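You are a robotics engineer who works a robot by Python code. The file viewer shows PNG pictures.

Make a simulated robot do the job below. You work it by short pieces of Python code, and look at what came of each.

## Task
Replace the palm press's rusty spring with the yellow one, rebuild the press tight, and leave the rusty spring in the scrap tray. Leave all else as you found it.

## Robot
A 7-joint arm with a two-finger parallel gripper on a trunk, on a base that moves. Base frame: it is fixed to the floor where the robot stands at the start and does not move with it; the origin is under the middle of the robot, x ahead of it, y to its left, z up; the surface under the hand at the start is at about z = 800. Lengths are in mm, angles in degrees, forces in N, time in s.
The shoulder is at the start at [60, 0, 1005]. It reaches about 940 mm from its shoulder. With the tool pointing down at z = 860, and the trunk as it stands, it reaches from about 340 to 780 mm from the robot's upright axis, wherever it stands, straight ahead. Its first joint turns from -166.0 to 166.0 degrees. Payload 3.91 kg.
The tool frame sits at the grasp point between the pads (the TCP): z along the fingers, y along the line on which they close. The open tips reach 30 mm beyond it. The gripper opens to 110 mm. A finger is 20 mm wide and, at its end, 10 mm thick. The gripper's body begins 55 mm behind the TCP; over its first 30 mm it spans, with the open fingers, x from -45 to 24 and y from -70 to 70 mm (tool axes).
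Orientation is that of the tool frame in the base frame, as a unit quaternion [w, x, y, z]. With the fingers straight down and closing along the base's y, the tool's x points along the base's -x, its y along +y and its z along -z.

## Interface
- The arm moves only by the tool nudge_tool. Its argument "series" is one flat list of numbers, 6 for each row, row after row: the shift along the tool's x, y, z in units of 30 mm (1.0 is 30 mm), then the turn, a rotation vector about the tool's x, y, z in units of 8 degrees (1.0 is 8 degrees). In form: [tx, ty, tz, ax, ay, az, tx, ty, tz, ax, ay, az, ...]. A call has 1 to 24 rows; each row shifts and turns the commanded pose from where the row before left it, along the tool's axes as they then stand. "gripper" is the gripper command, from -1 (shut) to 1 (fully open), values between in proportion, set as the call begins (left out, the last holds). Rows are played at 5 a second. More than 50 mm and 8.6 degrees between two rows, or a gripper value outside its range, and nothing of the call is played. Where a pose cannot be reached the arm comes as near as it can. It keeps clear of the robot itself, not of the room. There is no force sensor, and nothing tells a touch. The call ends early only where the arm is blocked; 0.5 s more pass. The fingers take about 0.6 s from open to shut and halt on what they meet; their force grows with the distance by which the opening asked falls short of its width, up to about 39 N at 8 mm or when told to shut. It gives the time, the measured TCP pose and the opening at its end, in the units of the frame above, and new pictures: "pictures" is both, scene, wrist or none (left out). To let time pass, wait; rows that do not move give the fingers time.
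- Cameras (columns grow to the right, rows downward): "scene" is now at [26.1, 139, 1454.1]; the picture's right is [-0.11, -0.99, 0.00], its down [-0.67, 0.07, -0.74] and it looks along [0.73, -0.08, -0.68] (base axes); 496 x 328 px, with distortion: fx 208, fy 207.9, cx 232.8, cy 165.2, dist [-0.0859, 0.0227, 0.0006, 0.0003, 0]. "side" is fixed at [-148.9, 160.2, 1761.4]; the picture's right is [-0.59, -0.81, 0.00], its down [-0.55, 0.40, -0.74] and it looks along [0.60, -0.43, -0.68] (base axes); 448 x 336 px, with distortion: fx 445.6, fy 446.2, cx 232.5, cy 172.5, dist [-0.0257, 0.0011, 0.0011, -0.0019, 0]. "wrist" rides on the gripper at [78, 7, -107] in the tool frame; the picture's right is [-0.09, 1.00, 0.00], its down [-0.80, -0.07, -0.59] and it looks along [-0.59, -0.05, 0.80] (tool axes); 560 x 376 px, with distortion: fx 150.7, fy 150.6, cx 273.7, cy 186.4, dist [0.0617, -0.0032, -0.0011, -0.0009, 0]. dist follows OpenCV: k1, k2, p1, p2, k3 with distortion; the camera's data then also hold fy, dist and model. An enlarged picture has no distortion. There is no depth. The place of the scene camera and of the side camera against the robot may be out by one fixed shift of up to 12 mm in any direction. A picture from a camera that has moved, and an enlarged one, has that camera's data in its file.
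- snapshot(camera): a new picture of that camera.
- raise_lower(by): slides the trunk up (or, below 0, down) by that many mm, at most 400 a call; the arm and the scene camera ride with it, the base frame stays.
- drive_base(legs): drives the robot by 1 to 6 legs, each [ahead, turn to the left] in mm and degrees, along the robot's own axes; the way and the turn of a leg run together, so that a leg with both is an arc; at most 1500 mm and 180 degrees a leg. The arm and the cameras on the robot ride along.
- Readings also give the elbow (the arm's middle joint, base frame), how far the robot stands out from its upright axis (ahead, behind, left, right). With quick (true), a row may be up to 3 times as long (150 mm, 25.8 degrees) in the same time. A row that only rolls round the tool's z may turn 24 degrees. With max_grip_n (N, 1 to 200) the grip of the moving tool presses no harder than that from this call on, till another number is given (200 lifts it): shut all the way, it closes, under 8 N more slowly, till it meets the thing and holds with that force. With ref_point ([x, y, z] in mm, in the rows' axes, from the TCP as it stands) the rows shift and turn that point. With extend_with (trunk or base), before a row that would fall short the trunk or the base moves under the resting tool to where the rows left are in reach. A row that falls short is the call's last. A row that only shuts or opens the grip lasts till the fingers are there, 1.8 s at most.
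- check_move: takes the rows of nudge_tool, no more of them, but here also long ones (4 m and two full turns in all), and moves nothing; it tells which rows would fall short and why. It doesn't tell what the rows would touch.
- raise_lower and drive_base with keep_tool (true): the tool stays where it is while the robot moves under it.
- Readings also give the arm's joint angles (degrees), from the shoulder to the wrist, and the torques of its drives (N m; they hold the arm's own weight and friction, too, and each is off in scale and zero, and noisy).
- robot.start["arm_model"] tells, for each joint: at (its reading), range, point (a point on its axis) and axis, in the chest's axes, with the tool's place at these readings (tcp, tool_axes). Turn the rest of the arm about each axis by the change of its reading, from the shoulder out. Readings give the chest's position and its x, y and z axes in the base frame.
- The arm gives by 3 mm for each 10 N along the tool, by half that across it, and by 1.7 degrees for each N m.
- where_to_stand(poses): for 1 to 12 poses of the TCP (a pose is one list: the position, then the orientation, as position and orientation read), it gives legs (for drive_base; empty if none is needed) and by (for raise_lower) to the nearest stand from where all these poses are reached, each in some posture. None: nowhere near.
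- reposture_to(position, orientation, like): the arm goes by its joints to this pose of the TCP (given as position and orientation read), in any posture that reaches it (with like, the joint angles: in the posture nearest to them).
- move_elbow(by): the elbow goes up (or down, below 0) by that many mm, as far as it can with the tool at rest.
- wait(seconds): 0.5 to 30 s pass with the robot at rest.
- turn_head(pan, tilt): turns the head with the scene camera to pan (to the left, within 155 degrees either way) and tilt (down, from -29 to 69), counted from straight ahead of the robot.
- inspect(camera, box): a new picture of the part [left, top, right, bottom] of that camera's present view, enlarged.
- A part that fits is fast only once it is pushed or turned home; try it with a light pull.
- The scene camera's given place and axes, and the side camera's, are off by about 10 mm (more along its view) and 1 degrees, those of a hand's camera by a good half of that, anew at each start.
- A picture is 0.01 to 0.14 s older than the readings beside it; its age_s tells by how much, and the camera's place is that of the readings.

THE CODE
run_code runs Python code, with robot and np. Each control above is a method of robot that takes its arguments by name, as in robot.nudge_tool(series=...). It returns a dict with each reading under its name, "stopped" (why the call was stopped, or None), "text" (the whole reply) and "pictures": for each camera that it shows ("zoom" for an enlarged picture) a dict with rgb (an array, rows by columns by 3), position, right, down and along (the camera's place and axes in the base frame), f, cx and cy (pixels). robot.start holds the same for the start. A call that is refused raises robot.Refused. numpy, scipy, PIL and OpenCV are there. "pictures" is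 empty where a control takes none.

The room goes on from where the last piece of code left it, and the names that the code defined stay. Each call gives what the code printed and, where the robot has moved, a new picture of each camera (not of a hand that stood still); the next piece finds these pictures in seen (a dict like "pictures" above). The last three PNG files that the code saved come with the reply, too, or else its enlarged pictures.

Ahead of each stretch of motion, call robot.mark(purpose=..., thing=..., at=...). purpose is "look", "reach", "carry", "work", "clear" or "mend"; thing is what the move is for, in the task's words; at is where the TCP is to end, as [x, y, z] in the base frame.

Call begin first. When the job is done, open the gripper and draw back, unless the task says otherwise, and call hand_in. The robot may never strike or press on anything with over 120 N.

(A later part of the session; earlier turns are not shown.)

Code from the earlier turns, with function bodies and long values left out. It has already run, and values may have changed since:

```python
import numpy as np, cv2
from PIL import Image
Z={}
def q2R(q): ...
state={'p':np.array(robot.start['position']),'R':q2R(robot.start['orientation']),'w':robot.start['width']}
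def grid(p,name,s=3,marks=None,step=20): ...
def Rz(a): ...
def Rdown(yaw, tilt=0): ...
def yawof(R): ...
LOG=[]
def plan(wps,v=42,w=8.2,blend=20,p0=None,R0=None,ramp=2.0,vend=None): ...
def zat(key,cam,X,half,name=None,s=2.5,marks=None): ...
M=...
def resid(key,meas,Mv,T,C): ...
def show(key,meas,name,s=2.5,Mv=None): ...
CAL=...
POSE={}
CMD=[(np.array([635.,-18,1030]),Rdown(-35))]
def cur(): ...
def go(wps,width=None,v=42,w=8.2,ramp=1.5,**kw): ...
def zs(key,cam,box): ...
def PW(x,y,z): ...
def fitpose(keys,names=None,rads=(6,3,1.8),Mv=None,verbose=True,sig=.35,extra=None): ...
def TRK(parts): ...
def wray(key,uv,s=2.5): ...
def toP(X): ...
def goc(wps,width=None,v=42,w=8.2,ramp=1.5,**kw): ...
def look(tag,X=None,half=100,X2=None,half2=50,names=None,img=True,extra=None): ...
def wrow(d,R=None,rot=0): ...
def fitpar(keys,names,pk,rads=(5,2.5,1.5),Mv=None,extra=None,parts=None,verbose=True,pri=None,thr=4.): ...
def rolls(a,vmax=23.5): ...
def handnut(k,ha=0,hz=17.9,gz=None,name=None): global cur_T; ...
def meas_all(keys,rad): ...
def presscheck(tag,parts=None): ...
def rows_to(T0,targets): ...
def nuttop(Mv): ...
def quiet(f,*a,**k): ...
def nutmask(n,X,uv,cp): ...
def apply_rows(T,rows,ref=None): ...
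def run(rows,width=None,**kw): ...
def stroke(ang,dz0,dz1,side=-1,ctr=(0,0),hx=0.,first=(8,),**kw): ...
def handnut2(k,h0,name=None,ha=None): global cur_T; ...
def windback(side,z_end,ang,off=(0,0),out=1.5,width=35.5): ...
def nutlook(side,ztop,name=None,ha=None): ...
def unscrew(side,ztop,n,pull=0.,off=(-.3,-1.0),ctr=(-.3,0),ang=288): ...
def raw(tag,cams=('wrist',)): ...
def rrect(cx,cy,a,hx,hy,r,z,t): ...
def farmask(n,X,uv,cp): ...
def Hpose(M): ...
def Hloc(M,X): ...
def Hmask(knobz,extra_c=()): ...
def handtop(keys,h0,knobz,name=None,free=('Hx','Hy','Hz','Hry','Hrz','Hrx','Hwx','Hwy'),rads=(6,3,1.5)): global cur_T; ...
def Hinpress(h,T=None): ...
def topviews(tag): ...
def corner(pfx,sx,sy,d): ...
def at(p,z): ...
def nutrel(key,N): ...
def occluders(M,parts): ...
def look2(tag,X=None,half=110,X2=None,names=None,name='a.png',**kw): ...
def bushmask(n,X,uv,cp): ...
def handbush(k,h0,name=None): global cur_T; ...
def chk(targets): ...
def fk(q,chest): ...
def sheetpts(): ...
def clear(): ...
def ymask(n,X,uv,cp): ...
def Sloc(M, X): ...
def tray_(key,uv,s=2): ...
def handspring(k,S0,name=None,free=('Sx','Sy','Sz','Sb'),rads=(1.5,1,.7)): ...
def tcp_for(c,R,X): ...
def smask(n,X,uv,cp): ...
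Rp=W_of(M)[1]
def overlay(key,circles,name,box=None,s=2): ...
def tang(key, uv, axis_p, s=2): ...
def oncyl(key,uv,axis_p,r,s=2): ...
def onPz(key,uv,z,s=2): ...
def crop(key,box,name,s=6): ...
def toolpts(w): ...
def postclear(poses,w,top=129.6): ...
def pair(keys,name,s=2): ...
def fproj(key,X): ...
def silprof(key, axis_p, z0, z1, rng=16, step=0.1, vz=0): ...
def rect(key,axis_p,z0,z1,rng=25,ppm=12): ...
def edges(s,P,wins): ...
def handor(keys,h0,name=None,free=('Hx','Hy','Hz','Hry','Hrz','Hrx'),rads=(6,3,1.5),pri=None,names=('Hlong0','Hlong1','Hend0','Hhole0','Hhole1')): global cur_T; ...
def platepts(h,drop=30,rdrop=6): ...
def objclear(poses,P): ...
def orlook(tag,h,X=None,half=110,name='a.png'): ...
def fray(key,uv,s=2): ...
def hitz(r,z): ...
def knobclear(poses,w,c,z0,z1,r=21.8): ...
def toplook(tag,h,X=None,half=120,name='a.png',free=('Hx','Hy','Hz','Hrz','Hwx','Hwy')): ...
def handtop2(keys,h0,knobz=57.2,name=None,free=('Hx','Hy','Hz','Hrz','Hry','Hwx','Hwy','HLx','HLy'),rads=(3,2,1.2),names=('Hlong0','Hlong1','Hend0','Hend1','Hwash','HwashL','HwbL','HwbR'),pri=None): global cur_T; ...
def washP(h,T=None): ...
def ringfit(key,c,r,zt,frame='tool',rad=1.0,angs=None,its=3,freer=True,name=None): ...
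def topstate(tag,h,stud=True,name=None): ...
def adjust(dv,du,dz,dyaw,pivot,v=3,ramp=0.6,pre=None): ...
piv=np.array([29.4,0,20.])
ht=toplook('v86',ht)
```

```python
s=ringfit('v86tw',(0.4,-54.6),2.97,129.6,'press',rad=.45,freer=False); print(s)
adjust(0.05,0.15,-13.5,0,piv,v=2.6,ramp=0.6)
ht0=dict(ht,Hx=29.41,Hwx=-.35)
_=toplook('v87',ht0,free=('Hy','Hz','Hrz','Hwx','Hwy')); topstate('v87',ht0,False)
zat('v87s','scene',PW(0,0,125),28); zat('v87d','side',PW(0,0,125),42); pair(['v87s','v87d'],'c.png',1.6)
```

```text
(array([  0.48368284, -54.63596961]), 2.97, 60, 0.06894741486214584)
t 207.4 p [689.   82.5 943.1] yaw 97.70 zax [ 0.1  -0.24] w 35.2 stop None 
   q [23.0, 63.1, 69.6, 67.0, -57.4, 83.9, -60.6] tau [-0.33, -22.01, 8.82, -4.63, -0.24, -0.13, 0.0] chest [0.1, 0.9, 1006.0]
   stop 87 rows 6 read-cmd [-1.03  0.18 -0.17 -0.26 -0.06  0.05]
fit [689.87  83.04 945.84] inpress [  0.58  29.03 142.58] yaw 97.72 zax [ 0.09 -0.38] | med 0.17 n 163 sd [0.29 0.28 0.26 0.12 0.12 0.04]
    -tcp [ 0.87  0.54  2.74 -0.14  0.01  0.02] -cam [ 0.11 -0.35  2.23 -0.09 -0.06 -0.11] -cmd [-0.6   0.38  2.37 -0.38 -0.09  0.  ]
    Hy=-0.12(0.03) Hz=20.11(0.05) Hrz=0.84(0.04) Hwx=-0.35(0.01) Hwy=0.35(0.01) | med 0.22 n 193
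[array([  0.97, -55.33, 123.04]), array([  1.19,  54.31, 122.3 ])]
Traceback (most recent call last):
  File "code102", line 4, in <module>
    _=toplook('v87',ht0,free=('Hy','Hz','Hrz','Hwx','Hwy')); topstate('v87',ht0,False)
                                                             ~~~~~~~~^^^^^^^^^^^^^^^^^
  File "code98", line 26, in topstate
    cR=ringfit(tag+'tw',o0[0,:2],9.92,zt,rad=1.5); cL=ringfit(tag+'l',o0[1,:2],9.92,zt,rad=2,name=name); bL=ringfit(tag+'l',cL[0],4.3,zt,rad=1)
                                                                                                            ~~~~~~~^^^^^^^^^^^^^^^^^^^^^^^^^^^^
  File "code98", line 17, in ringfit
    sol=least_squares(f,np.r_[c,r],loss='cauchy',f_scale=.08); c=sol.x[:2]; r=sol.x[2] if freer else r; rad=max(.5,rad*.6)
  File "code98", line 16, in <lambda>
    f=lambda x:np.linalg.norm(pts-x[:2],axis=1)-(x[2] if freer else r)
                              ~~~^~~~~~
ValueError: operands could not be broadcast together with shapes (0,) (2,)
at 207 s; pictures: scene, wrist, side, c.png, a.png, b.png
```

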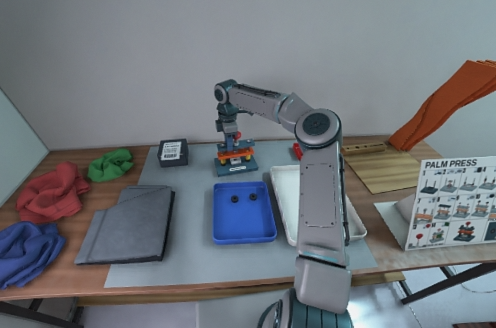

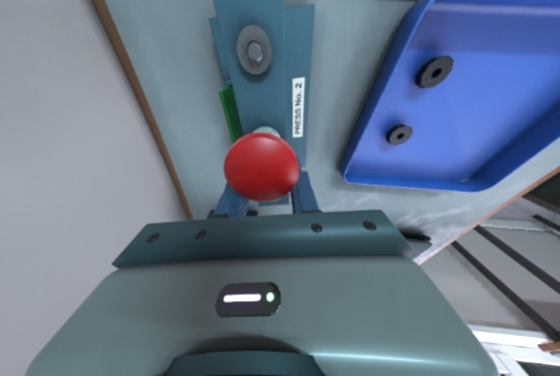

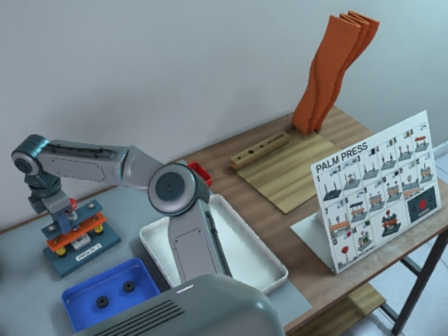

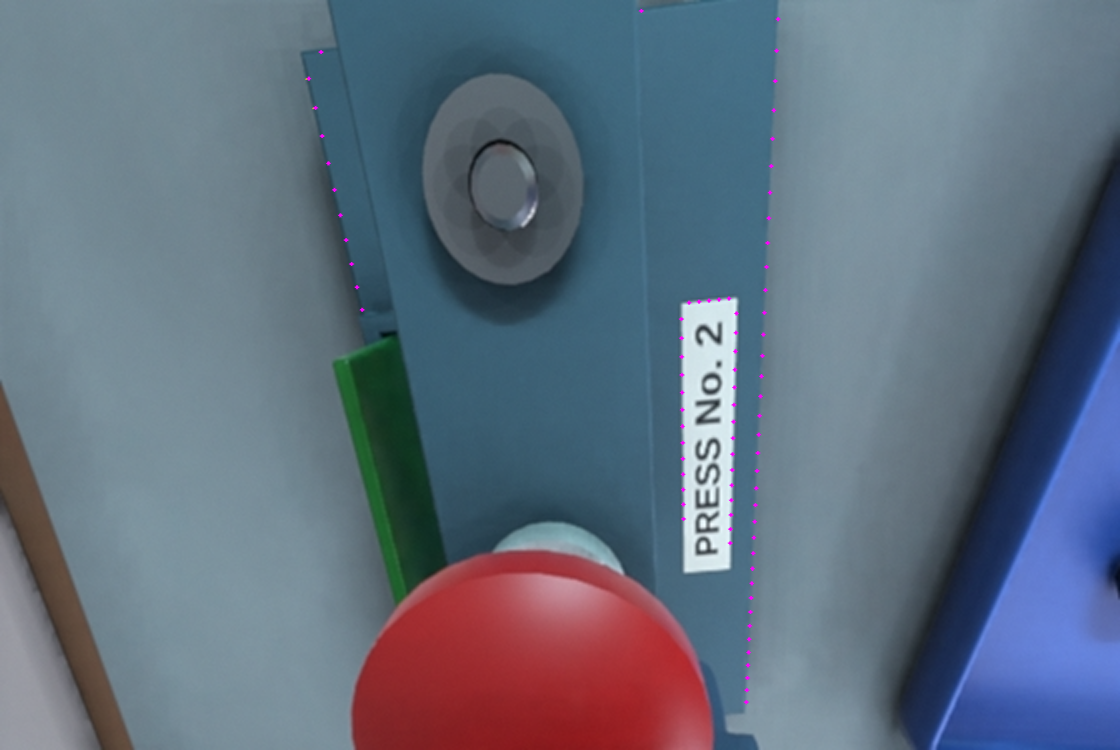

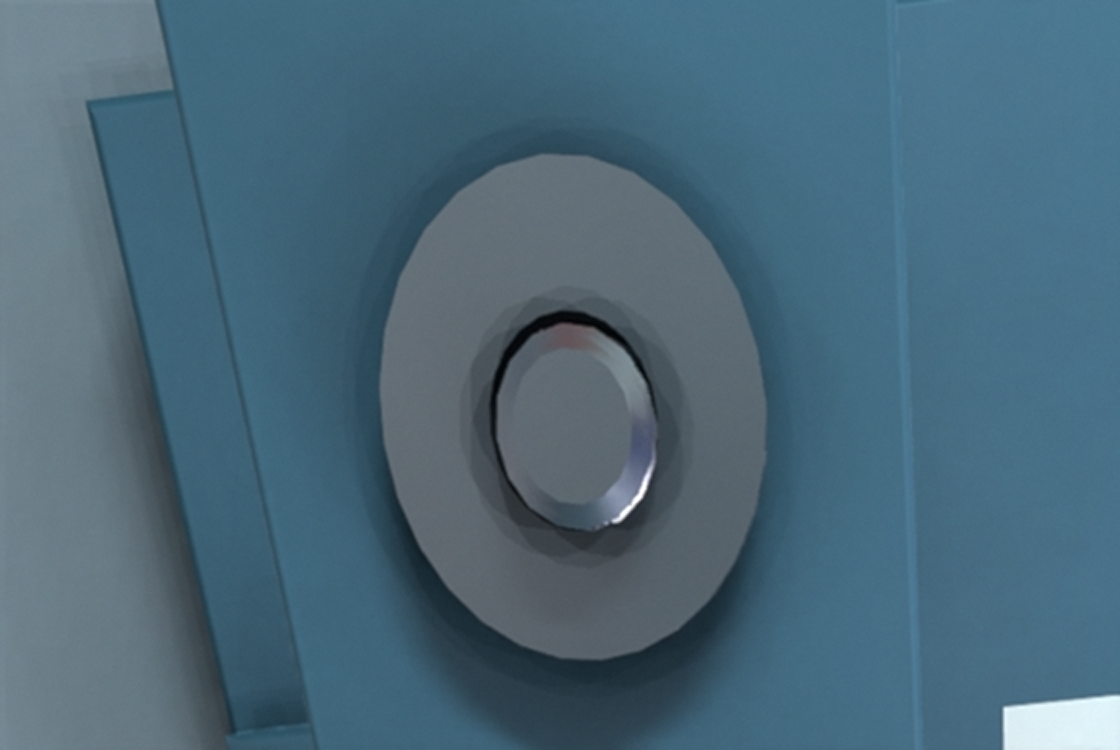

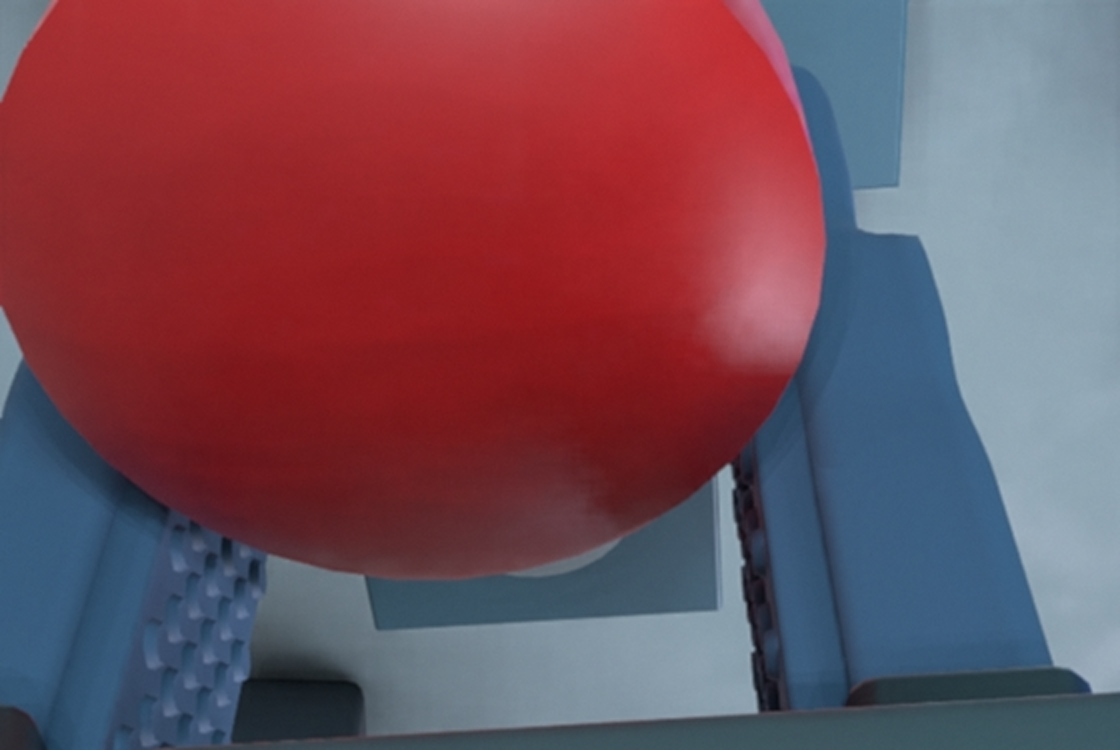

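```python
adjust(0,0.1,-8.3,0,piv,v=3,ramp=0.8)
_=toplook('v88',ht0,free=('Hy','Hz','Hrz','Hwx','Hwy'),name=None)
zat('v88s','scene',PW(0,0,115),28); zat('v88d','side',PW(0,0,115),42); pair(['v88s','v88d'],'c.png',1.6)
grid(Z['v82nL'],'a.png',2); grid(Z['v82nR'],'b.png',2)
```

```text
t 208.5 p [689.6  83.1 938.2] yaw 97.79 zax [0.16 0.01] w 35.2 stop None 
   q [23.1, 63.4, 69.3, 67.4, -57.5, 83.1, -60.5] tau [-0.43, -18.73, 6.81, -3.13, -0.21, -0.03, 0.0] chest [-0.3, 0.7, 1006.2]
   stop 88 rows 4 read-cmd [-0.43  0.54  2.65 -0.05 -0.11  0.11]
fit [689.3   82.88 940.33] inpress [ -0.01  28.94 137.07] yaw 97.74 zax [ 0.38 -0.13] | med 0.21 n 236 sd [0.06 0.03 0.18 0.03 0.03 0.04]
    -tcp [-0.3  -0.22  2.13 -0.14 -0.22 -0.06] -cam [-1.04 -0.83  2.79 -0.01 -0.33 -0.14] -cmd [-1.16  0.12  5.16 -0.13 -0.38  0.02]
    Hy=-0.15(0.03) Hz=20.17(0.05) Hrz=0.84(0.04) Hwx=-0.34(0.01) Hwy=0.36(0.01) | med 0.22 n 192
[array([  0.54, -55.35, 117.16]), array([  0.75,  54.29, 116.83])]
at 209 s; pictures: scene, wrist, side, c.png, a.png, b.png
```

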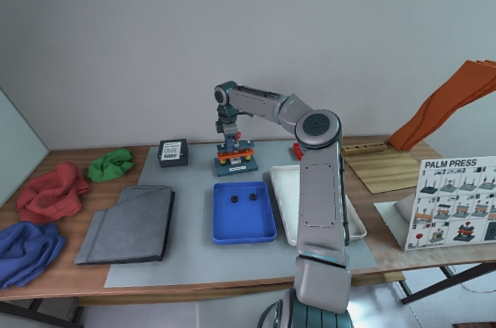

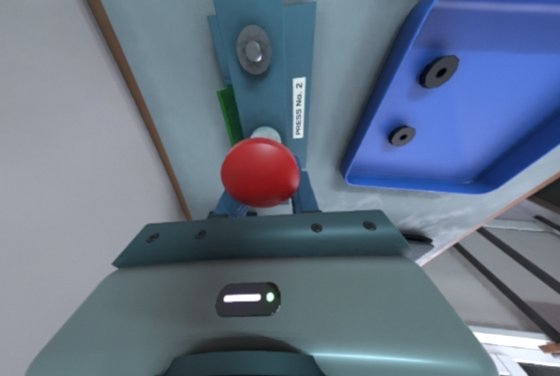

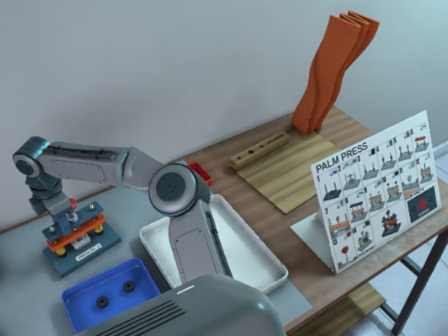

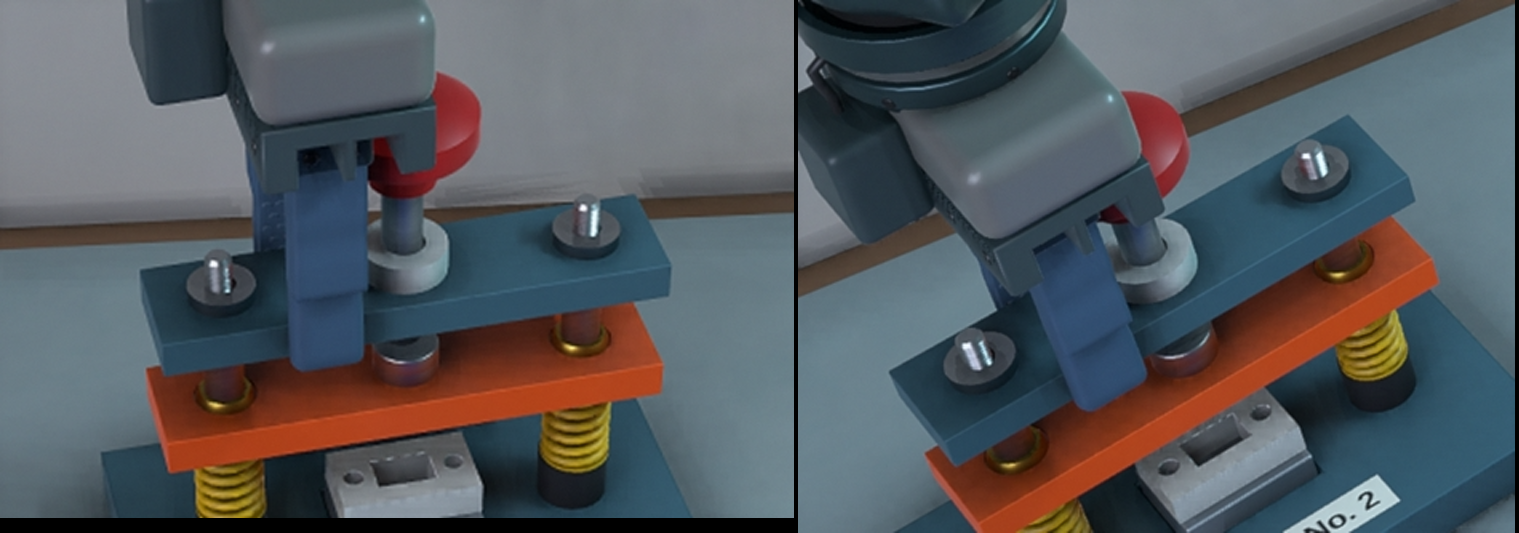

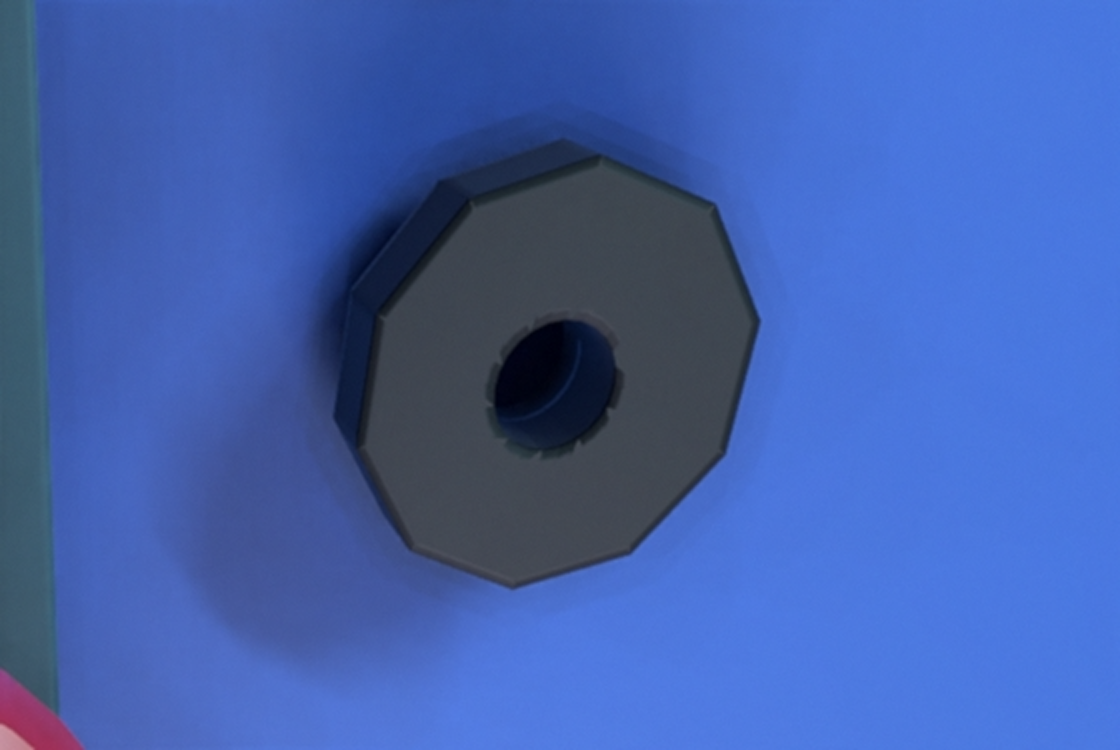

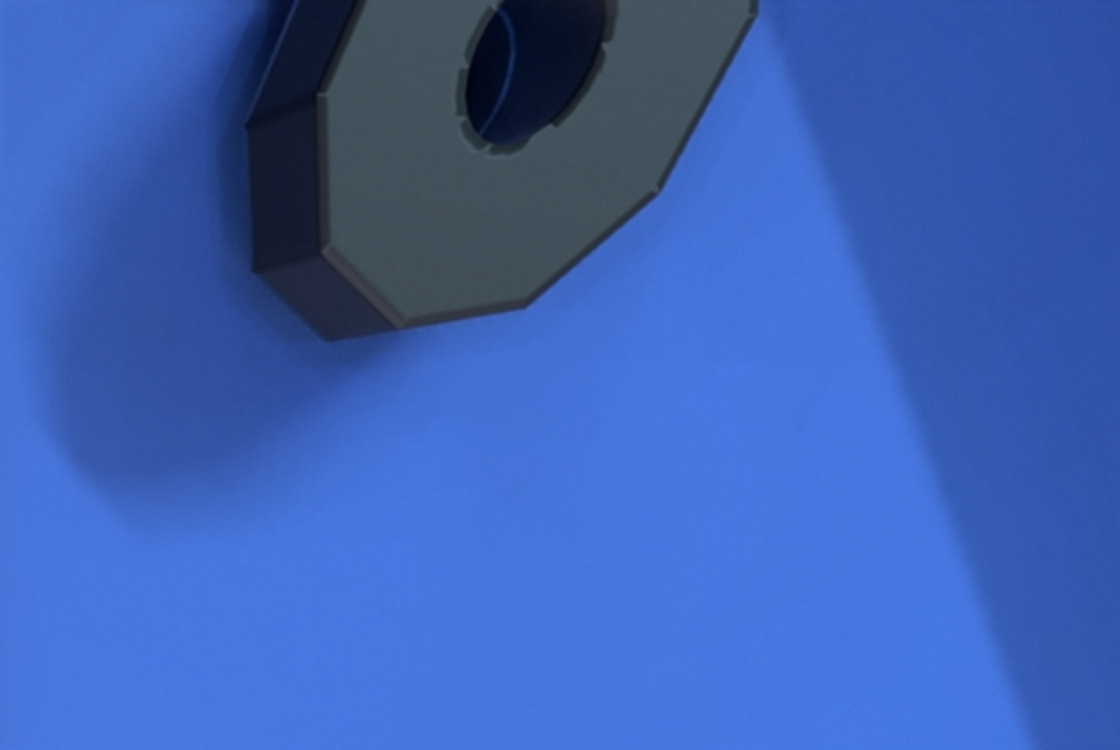

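```python
def ov(key,name,s=2.4,dz=0):
    img=cv2.resize(Z[key]['rgb'],None,fx=s,fy=s,interpolation=cv2.INTER_CUBIC).copy()
    P=[]
    for z in (M['tzb'],M['tzt']):
        for u in(-M['tl'],M['tl']):
            for v_ in(-M['tw'],M['tw']): P.append(PW(v_,u,z+dz))
    for z in (M['ozb'],M['ozt']):
        for u in(-M['ol'],M['ol']):
            for v_ in(-M['ow'],M['ow']): P.append(PW(v_,u,z))
    for u in(-M['pd'],M['pd']):
        P+= [PW(3*np.cos(a),u+3*np.sin(a),129.6) for a in np.arange(0,6.28,.785)]
        P+= [PW(9.92*np.cos(a),u+9.92*np.sin(a),119.1+dz) for a in np.arange(0,6.28,.39)]
    for u in(-M['bl'],M['bl']): P.append(PW(-M['bf'],u,M['bt'])); P.append(PW(M['bb'],u,M['bt']))
    for u,v_ in fproj(key,np.array(P)): cv2.circle(img,(int(round((u+.5)*s-.5)),int(round((v_+.5)*s-.5))),2,(255,255,0),-1)
    Image.fromarray(img).save(name)
ov('v88s','a.png'); ov('v88d','b.png')
for k in('v83','v84','v85','v87','v88'):
    s=ringfit(k+'tw',(0.4,-54.6),2.97,129.6,'press',rad=.4); print(k,s)
print([k for k in Z if Z[k].get('cam') in('scene','side')])
```

```text
v83 (array([  0.32697346, -54.68754933]), 2.949573163394344, 60, 0.009187478589835596)
v84 (array([  0.57127324, -54.71025453]), 2.946296709334688, 60, 0.019705572700043472)
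v85 (array([  0.4225387 , -54.44620967]), 2.9838571534008667, 60, 0.025176118991995233)
v87 (array([  0.48273432, -54.67735456]), 3.009636944015754, 55, 0.018404532288407882)
v88 (array([  0.03557501, -54.78640645]), 3.013345170230598, 53, 0.015690806672279844)
['side0', 'scene0', 'side_sp', 'scene_f', 'side_f', 'scene_tr', 'side_sh', 's1', 'd1', 's2', 'd2', 's5', 'd5', 'd5b', 'd7', 'd9', 'd11', 's11', 'dd', 's17', 'r33sc', 's37', 's38', 'd38', 's39', 's42', 's44', 's45', 'd45', 's50', 's53', 'd53b', 'd54', 'd56', 'd56s', 's56s', 'd57', 'd57w', 's59', 'd59', 's59z', 'v59s', 'v59d', 'v60s', 'v61s', 'v67s', 'v68s', 'v68d', 'v69s', 'v69d', 'v71s', 'v73s', 'v75s', 'v76s', 'v76d', 'v78s', 'v80s', 'v84s', 'v84d', 'v88s', 'v88d']
at 209 s; pictures: a.png, b.png
```

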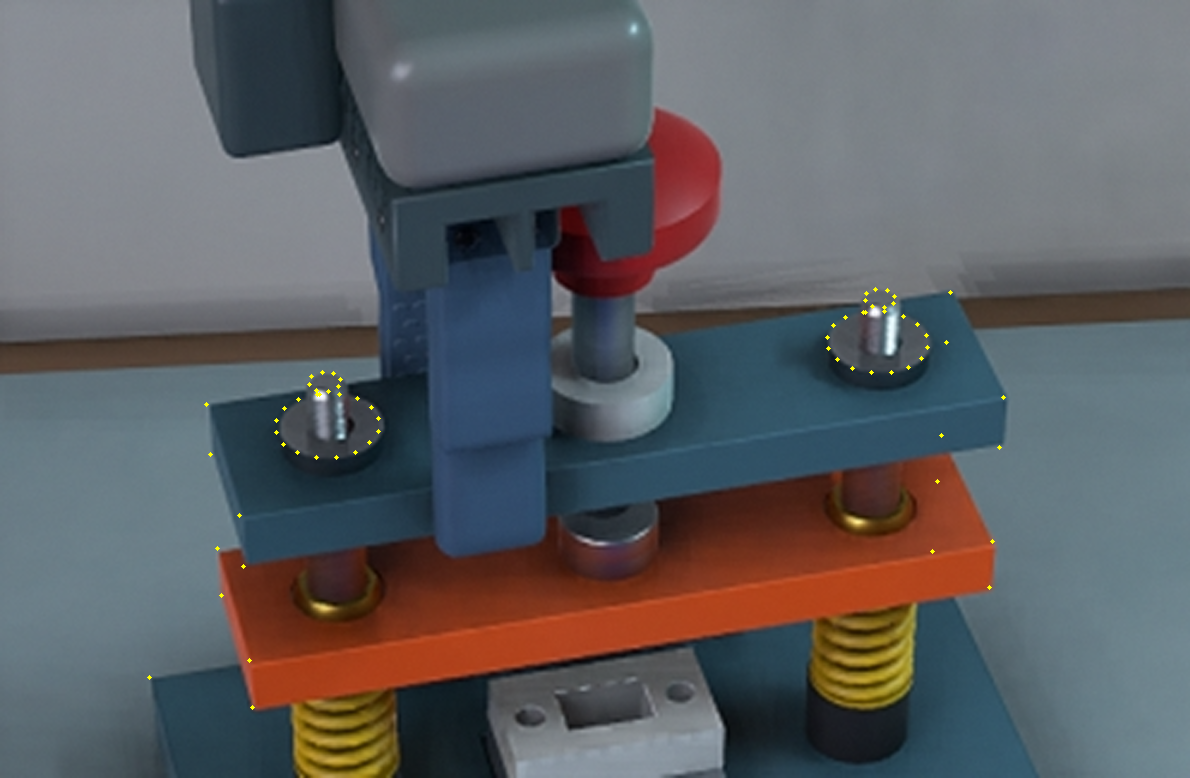

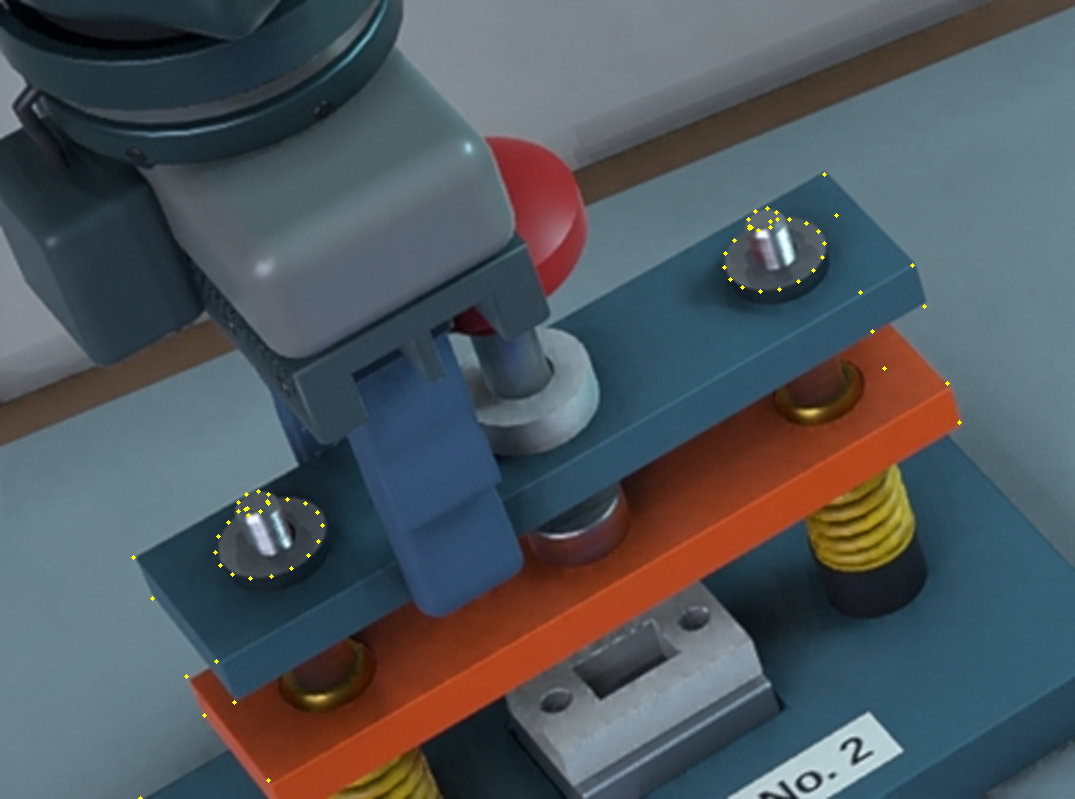

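```python
print(len(LOG),type(LOG[0]))
for i,r in enumerate(LOG[:45]):
    try:
        rr=r if isinstance(r,dict) and 'clock' in r else (r['r'] if isinstance(r,dict) else r[-1])
        print(i,rr['clock'],toP(rr['position']).round(1),'yaw %.1f'%yawof(q2R(rr['orientation'])),'w',rr['width'],'q7',rr['joint angles'][6],'tau',rr['joint torques'])
    except Exception as e: print(i,e,str(r)[:200]); break
```

```text
88 <class 'dict'>
0 2.0 [-68.3 -67.4 225.4] yaw -34.7 w 44.1 q7 32.6 tau [-0.62, -17.97, 1.4, -7.97, -0.15, 0.17, 0.15]
1 5.2 [  2.9 -52.9 207.2] yaw -136.5 w 35.0 q7 129.0 tau [-0.29, -22.07, -0.21, -7.65, -0.09, -0.01, 0.05]
2 6.7 [  0.2 -53.3 150.5] yaw -136.9 w 34.0 q7 128.3 tau [-0.1, -22.59, -0.33, -7.37, -0.05, -0.01, 0.06]
3 8.9 [  0.2 -53.7 150.6] yaw -100.7 w 27.2 q7 95.3 tau [0.45, -20.94, 0.28, -6.99, -0.19, -0.12, 0.14]
4 11.9 [  0.8 -54.7 150.4] yaw 151.4 w 27.2 q7 -134.4 tau [-1.98, -20.62, 6.63, -6.41, 0.31, 0.03, 0.05]
5 15.8 [ -0.8 -51.3 150.2] yaw -136.9 w 34.5 q7 128.3 tau [-0.1, -21.31, -0.46, -7.59, -0.17, -0.04, 0.03]
6 19.4 [ -0.2 -54.4 152.5] yaw 151.3 w 25.8 q7 -133.4 tau [-1.86, -23.37, 7.26, -8.82, -0.08, -0.86, 0.06]
7 23.2 [  2.2 -55.5 151.8] yaw -136.7 w 34.1 q7 129.1 tau [0.17, -22.42, -0.16, -7.53, -0.12, 0.0, 0.02]
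8 26.8 [ -0.6 -56.  153.7] yaw 151.4 w 27.5 q7 -133.6 tau [-2.24, -22.8, 7.62, -6.24, 0.62, 0.46, 0.07]
9 30.9 [ -0.5 -55.8 153.4] yaw -138.8 w 33.6 q7 131.7 tau [0.16, -22.19, 0.16, -7.92, -0.02, 0.16, 0.1]
10 34.6 [  0.8 -54.6 153.2] yaw 151.6 w 26.5 q7 -133.5 tau [-1.6, -24.11, 8.13, -8.45, 0.24, -0.44, 0.04]
11 38.7 [ -0.2 -52.5 153.6] yaw -138.9 w 33.7 q7 132.1 tau [-0.3, -22.69, 0.28, -7.88, -0.04, 0.01, 0.06]
12 42.5 [  0.2 -54.4 155.4] yaw 151.6 w 27.1 q7 -132.6 tau [-1.78, -23.49, 8.02, -8.29, 0.29, -0.09, 0.07]
13 46.4 [ -0.9 -55.5 155.4] yaw -139.0 w 34.3 q7 132.1 tau [-0.07, -22.18, 0.41, -7.78, -0.1, 0.13, 0.02]
14 50.1 [ -0.8 -54.8 157.1] yaw 151.0 w 27.1 q7 -132.3 tau [-0.21, -22.21, 5.76, -6.46, -0.03, 0.05, 0.12]
15 51.0 [  0.2 -54.2 161.5] yaw 151.2 w 27.1 q7 -132.5 tau [-0.89, -21.4, 6.15, -6.77, 0.0, 0.15, 0.02]
16 55.5 [-196.6  -22.    31.8] yaw 7.1 w 27.1 q7 4.8 tau [-0.68, -14.41, 2.51, -5.34, 0.03, 0.06, 0.11]
17 56.1 [-196.3  -20.3   30.5] yaw 7.0 w 35.2 q7 4.8 tau [-0.44, -15.79, 2.47, -5.16, -0.08, 0.13, 0.15]
18 61.0 [  1.8  56.7 149.6] yaw -136.8 w 34.0 q7 141.1 tau [-0.18, -22.51, -0.21, -7.61, -0.04, -0.03, 0.03]
19 64.9 [  0.8  54.1 149.6] yaw 151.5 w 27.7 q7 -121.2 tau [-2.03, -22.91, 8.11, -7.74, 0.26, -0.35, 0.09]
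20 68.8 [ -0.6  58.8 162.9] yaw -136.8 w 33.5 q7 141.7 tau [4.07, -8.71, -1.78, -0.55, -1.15, 0.26, 0.15]
21 69.7 [  0.   53.2 166.5] yaw -137.2 w 34.2 q7 141.6 tau [-1.18, -21.37, 0.67, -8.2, -0.1, 0.16, 0.17]
22 71.1 [ -0.9  55.9 148.9] yaw -120.0 w 35.4 q7 126.0 tau [-0.69, -22.31, 0.53, -7.95, 0.0, -0.01, 0.19]
23 75.1 [  0.   55.5 150.3] yaw 151.3 w 27.3 q7 -121.1 tau [-0.16, -24.55, 7.51, -7.84, 0.07, -0.33, 0.17]
24 79.4 [ -2.   54.8 151.3] yaw -136.7 w 35.3 q7 141.5 tau [-0.32, -22.3, 0.7, -7.81, -0.04, 0.0, 0.05]
25 83.0 [ -2.6  57.6 153.3] yaw 151.0 w 27.2 q7 -120.1 tau [0.91, -22.2, 6.62, -6.32, -0.18, 0.72, 0.09]
26 87.2 [ -1.2  55.  154.6] yaw -136.6 w 35.5 q7 142.7 tau [-0.03, -21.84, 0.81, -8.19, -0.04, 0.11, 0.04]
27 90.9 [ -0.3  55.7 156.3] yaw 151.3 w 26.0 q7 -119.7 tau [-1.06, -22.17, 7.16, -6.53, 0.27, 0.71, 0.01]
28 95.9 [  0.3  54.8 153.6] yaw -136.7 w 36.1 q7 143.3 tau [-0.33, -21.81, 0.72, -7.75, -0.03, 0.02, 0.13]
29 99.5 [ -0.3  55.9 154. ] yaw 151.3 w 27.7 q7 -119.1 tau [-1.61, -21.16, 7.77, -5.14, 0.48, 0.06, 0.13]
30 103.8 [ -0.5  54.8 155.3] yaw -138.9 w 35.8 q7 146.1 tau [-0.45, -21.88, 1.48, -7.66, -0.12, -0.02, 0.02]
31 107.6 [ -2.6  55.6 157.7] yaw -172.7 w 26.0 q7 -152.1 tau [-1.26, -21.89, 7.68, -5.39, 0.41, 0.47, 0.13]
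32 110.5 [-190.9   48.3   31.1] yaw 125.2 w 26.6 q7 -78.9 tau [-0.77, -14.28, 5.11, -5.14, -0.15, 0.11, 0.08]
33 111.1 [-190.8   48.3   31. ] yaw 125.3 w 35.7 q7 -79.0 tau [-0.34, -14.98, 5.76, -4.49, -0.08, 0.14, 0.08]
34 113.9 [ -2.2  31.8 134. ] yaw 97.4 w 44.2 q7 -71.3 tau [0.09, -22.27, 5.99, -6.74, -0.06, 0.07, 0.11]
35 114.4 [ -0.4  30.2 131.6] yaw 97.4 w 44.2 q7 -71.3 tau [-0.1, -21.37, 5.84, -6.97, -0.07, 0.06, 0.06]
36 115.9 [ -0.8  29.3 139.3] yaw 97.4 w 35.4 q7 -71.6 tau [-0.7, -22.59, 5.95, -7.65, -0.14, 0.16, 0.08]
37 117.5 [ -0.5  30.4 175.1] yaw 97.4 w 35.4 q7 -72.7 tau [-0.61, -22.76, 5.93, -8.21, -0.14, 0.22, 0.08]
38 120.9 [-170.2  115.8   61. ] yaw 132.8 w 35.4 q7 -80.7 tau [0.5, -15.7, 5.78, -5.35, -0.16, 0.31, 0.11]
39 121.6 [-169.2  116.7   61.4] yaw 132.9 w 35.7 q7 -80.5 tau [0.1, -14.86, 5.24, -5.54, -0.36, -0.14, 0.14]
40 122.3 [-169.   116.6   61.3] yaw 132.9 w 45.5 q7 -80.5 tau [-0.73, -15.01, 5.25, -4.69, -0.15, 0.06, 0.16]
41 125.2 [ 0.4 22.2 95.9] yaw 97.5 w 45.5 q7 -71.0 tau [-0.56, -21.78, 5.46, -6.85, -0.1, 0.2, 0.11]
42 125.6 [ 0.  22.  99.1] yaw 97.5 w 45.5 q7 -71.2 tau [-0.1, -21.64, 6.08, -6.58, -0.06, 0.16, 0.08]
43 127.3 [  0.5  22.5 121.7] yaw 97.5 w 35.6 q7 -71.9 tau [-0.58, -22.7, 5.97, -7.66, -0.11, 0.08, 0.08]
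44 130.9 [-124.7 -139.5   64.9] yaw 133.0 w 35.6 q7 -113.4 tau [-0.84, -16.81, 6.42, -5.33, 0.14, -0.18, 0.04]
at 209 s; pictures: none, as the robot has not moved
```

```python
print([ (j['range']) for j in robot.start['arm_model']['joints']] if isinstance(robot.start['arm_model'],dict) and 'joints' in robot.start['arm_model'] else robot.start['arm_model'])
def nutfind(key,N,name=None):
    best=None
    for a in (0,12,24):
        Mv,me=fitpar([key],['qnut'],['qx','qy','qz','qa'],Mv=dict(M,qx=N[0],qy=N[1],qz=N[2],qa=a),rads=(8,4,1.5),verbose=False,pri={'qz':(N[2],.5)},parts=set())
        r=resid(key,me[key],Mv,POSE[Z[key]['stop']],CAL); sc=(np.abs(r)<.5).sum()
        if best is None or sc>best[0]: best=(sc,Mv,me,len(r))
    sc,Mv,me,n=best; print(key,np.round([Mv['qx'],Mv['qy'],Mv['qz'],Mv['qa']%36],2),sc,n)
    if name: show(key,me[key],name,2,Mv)
    return np.array([Mv['qx'],Mv['qy'],Mv['qz'],Mv['qa']%36])
nutfind('v82nL',[501,81,816.5],'a.png')
zat('v88nL','wrist',np.array([501,81,816.]),45); zat('v88nR','wrist',np.array([503,10,816.]),45)
NL=nutfind('v88nL',[501,81,816.5],'b.png'); NR=nutfind('v88nR',[503,10,816.5],'c.png')
```

```text
{'at': [15.33, 3.04, 0.87, 115.98, -0.06, 60.97, -14.44], 'range': [[-164.0, 164.0], [-84.0, 118.0], [-147.0, 147.0], [2.0, 147.0], [-164.0, 164.0], [-115.0, 115.0], [-172.0, 172.0]], 'point': [[60.0, 0.0, -159.9], [60.0, 0.0, 0.1], [65.8, -1.7, 113.9], [116.0, -14.8, 377.5], [228.6, -43.9, 356.2], [430.1, -95.7, 240.8], [430.1, -95.7, 170.8]], 'axis': [[0.0, 0.0, -1.0], [0.2644, 0.9644, 0.0001], [0.0512, -0.0141, 0.9986], [0.2498, 0.9683, 0.0009], [0.8468, -0.218, -0.4852], [0.2492, 0.9684, -0.0001], [0.0, -0.0001, -1.0]], 'slides': [False, False, False, False, False, False, False], 'tcp': [430.1, -95.8, 35.8], 'tool_axes': [[-1.0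, -0.0001, 0.0], [-0.0001, 1.0, -0.0001], [0.0, -0.0001, -1.0]]}
v82nL [498.82  81.11 814.04  18.51] 38 80
v88nL [497.49  82.36 814.49  18.57] 38 80
v88nR [501.96   9.94 817.65   8.71] 60 79
at 209 s; pictures: a.png, b.png, c.png
```

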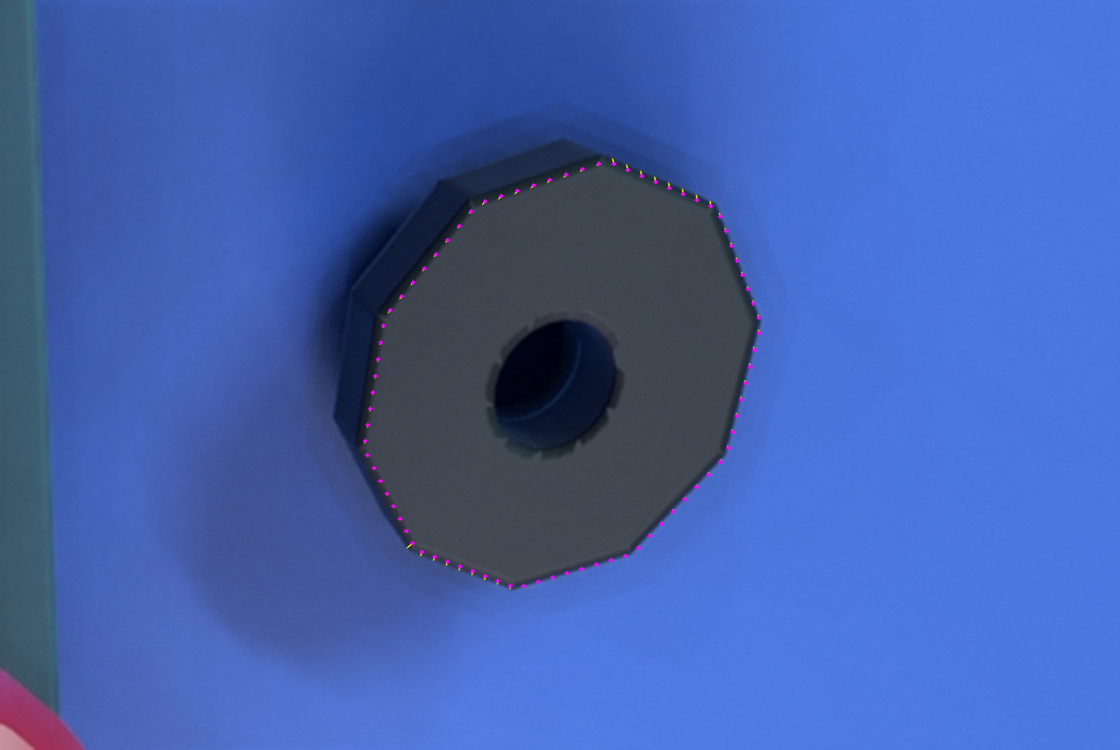

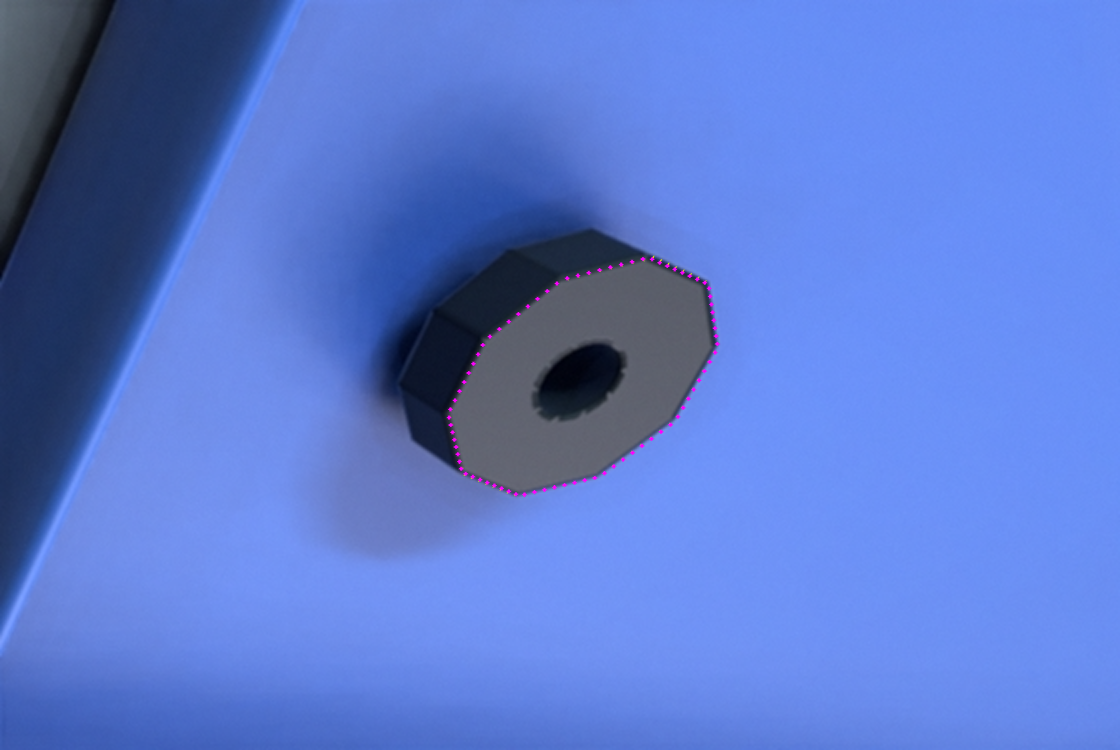

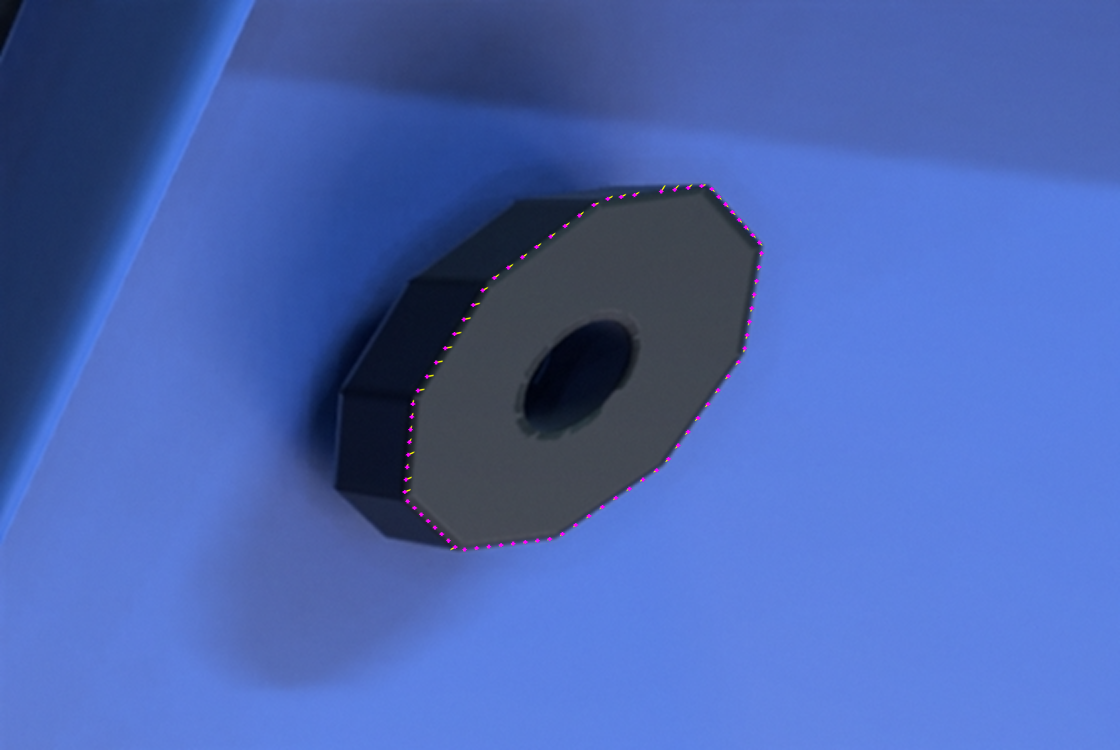

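```python
gN=np.array([500.3,81.0,834.6]); RN=Rdown(126.3)
wp=[(PW(0,31,150),CMD[-1][1],14),(PW(-3,44,174),CMD[-1][1],22),(PW(-60,50,172),Rdown(101),35),(at(gN,885)+[10,0,0],RN,42),(at(gN,848),RN,25),(gN,RN,7)]
poses=plan(wp,42,8.2,p0=CMD[-1][0],R0=CMD[-1][1],ramp=1.3); print(len(poses),postclear(poses,43))
print(knobclear(poses,43,PW(0,0,0),PW(0,0,150)[2],PW(0,0,172)[2]))
print([toP(p).round(0).tolist() for p,R in poses])
```

```text
13 [(21.0, 910), (20.5, 924), (15.7, 940), (13.6, 946), (24.6, 942), (43.0, 922), (67.0, 897), (80.8, 873), (101.1, 849), (109.0, 826), (109.4, 813), (109.4, 807), (109.4, 805)]
[4.9, 7.6, 11.9, 13.4, 21.3, 37.9, 46.7, 76.6, 94.7, 101.1, 103.3, 103.3, 103.3]
[[1.0, 29.0, 137.0], [-0.0, 32.0, 150.0], [-4.0, 40.0, 167.0], [-25.0, 46.0, 173.0], [-58.0, 49.0, 168.0], [-91.0, 50.0, 149.0], [-123.0, 49.0, 124.0], [-155.0, 49.0, 100.0], [-178.0, 49.0, 76.0], [-185.0, 50.0, 53.0], [-188.0, 50.0, 40.0], [-188.0, 50.0, 34.0], [-188.0, 50.0, 31.0]]
at 209 s; pictures: none, as the robot has not moved
```

```python
robot.mark(purpose='clear',thing='top plate',at=[float(x) for x in PW(-3,44,174)])
state['held']=[]; state['parts']={'or','top'}
run([wrow([0,0,1.0]),wrow([0,0,1.0])],width=43)
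print(state['w'])
assert state['w']>40
robot.mark(purpose='reach',thing='left nut',at=[float(x) for x in gN])
goc(wp,ramp=1.3)
T=cur(); zat('v90f','wrist',T[0]+T[1]@np.array([0,0,22]),50)
Mn=handnut2('v90f',[0,0,T[0][2]-816.5,1.],'a.png',ha=0)
zat('v90s','scene',PW(0,0,90),34,'b.png',2); zat('v90d','side',PW(0,0,90),50,'c.png',2.2)
```

```text
t 209.2 p [688.2  83.5 936.5] yaw 97.79 zax [0.16 0.01] w 42.9 stop None 
   q [23.2, 63.5, 69.2, 67.7, -57.5, 82.8, -60.4] tau [-0.32, -21.93, 8.54, -4.72, -0.06, 0.13, 0.1] chest [-0.1, 0.9, 1005.9]
   stop 89 rows 2 read-cmd [-1.63  1.04 -0.99 -0.   -0.13  0.08]
42.9
t 212.0 p [500.   81.  833.2] yaw 126.61 zax [-0.2  0.1] w 43.4 stop None 
   q [41.3, 59.8, 72.6, 116.5, -67.6, 62.9, -61.8] tau [-0.28, -15.77, 9.07, -2.92, -0.08, 0.03, 0.12] chest [-1.3, 0.9, 1004.0]
   stop 90 rows 13 read-cmd [ 0.39 -0.21 -1.04  0.1   0.18  0.29]
   nut in hand [-1.4  -0.71 18.28 -0.16] inliers 53 / 63
at 212 s; pictures: scene, wrist, side, a.png, b.png, c.png
```

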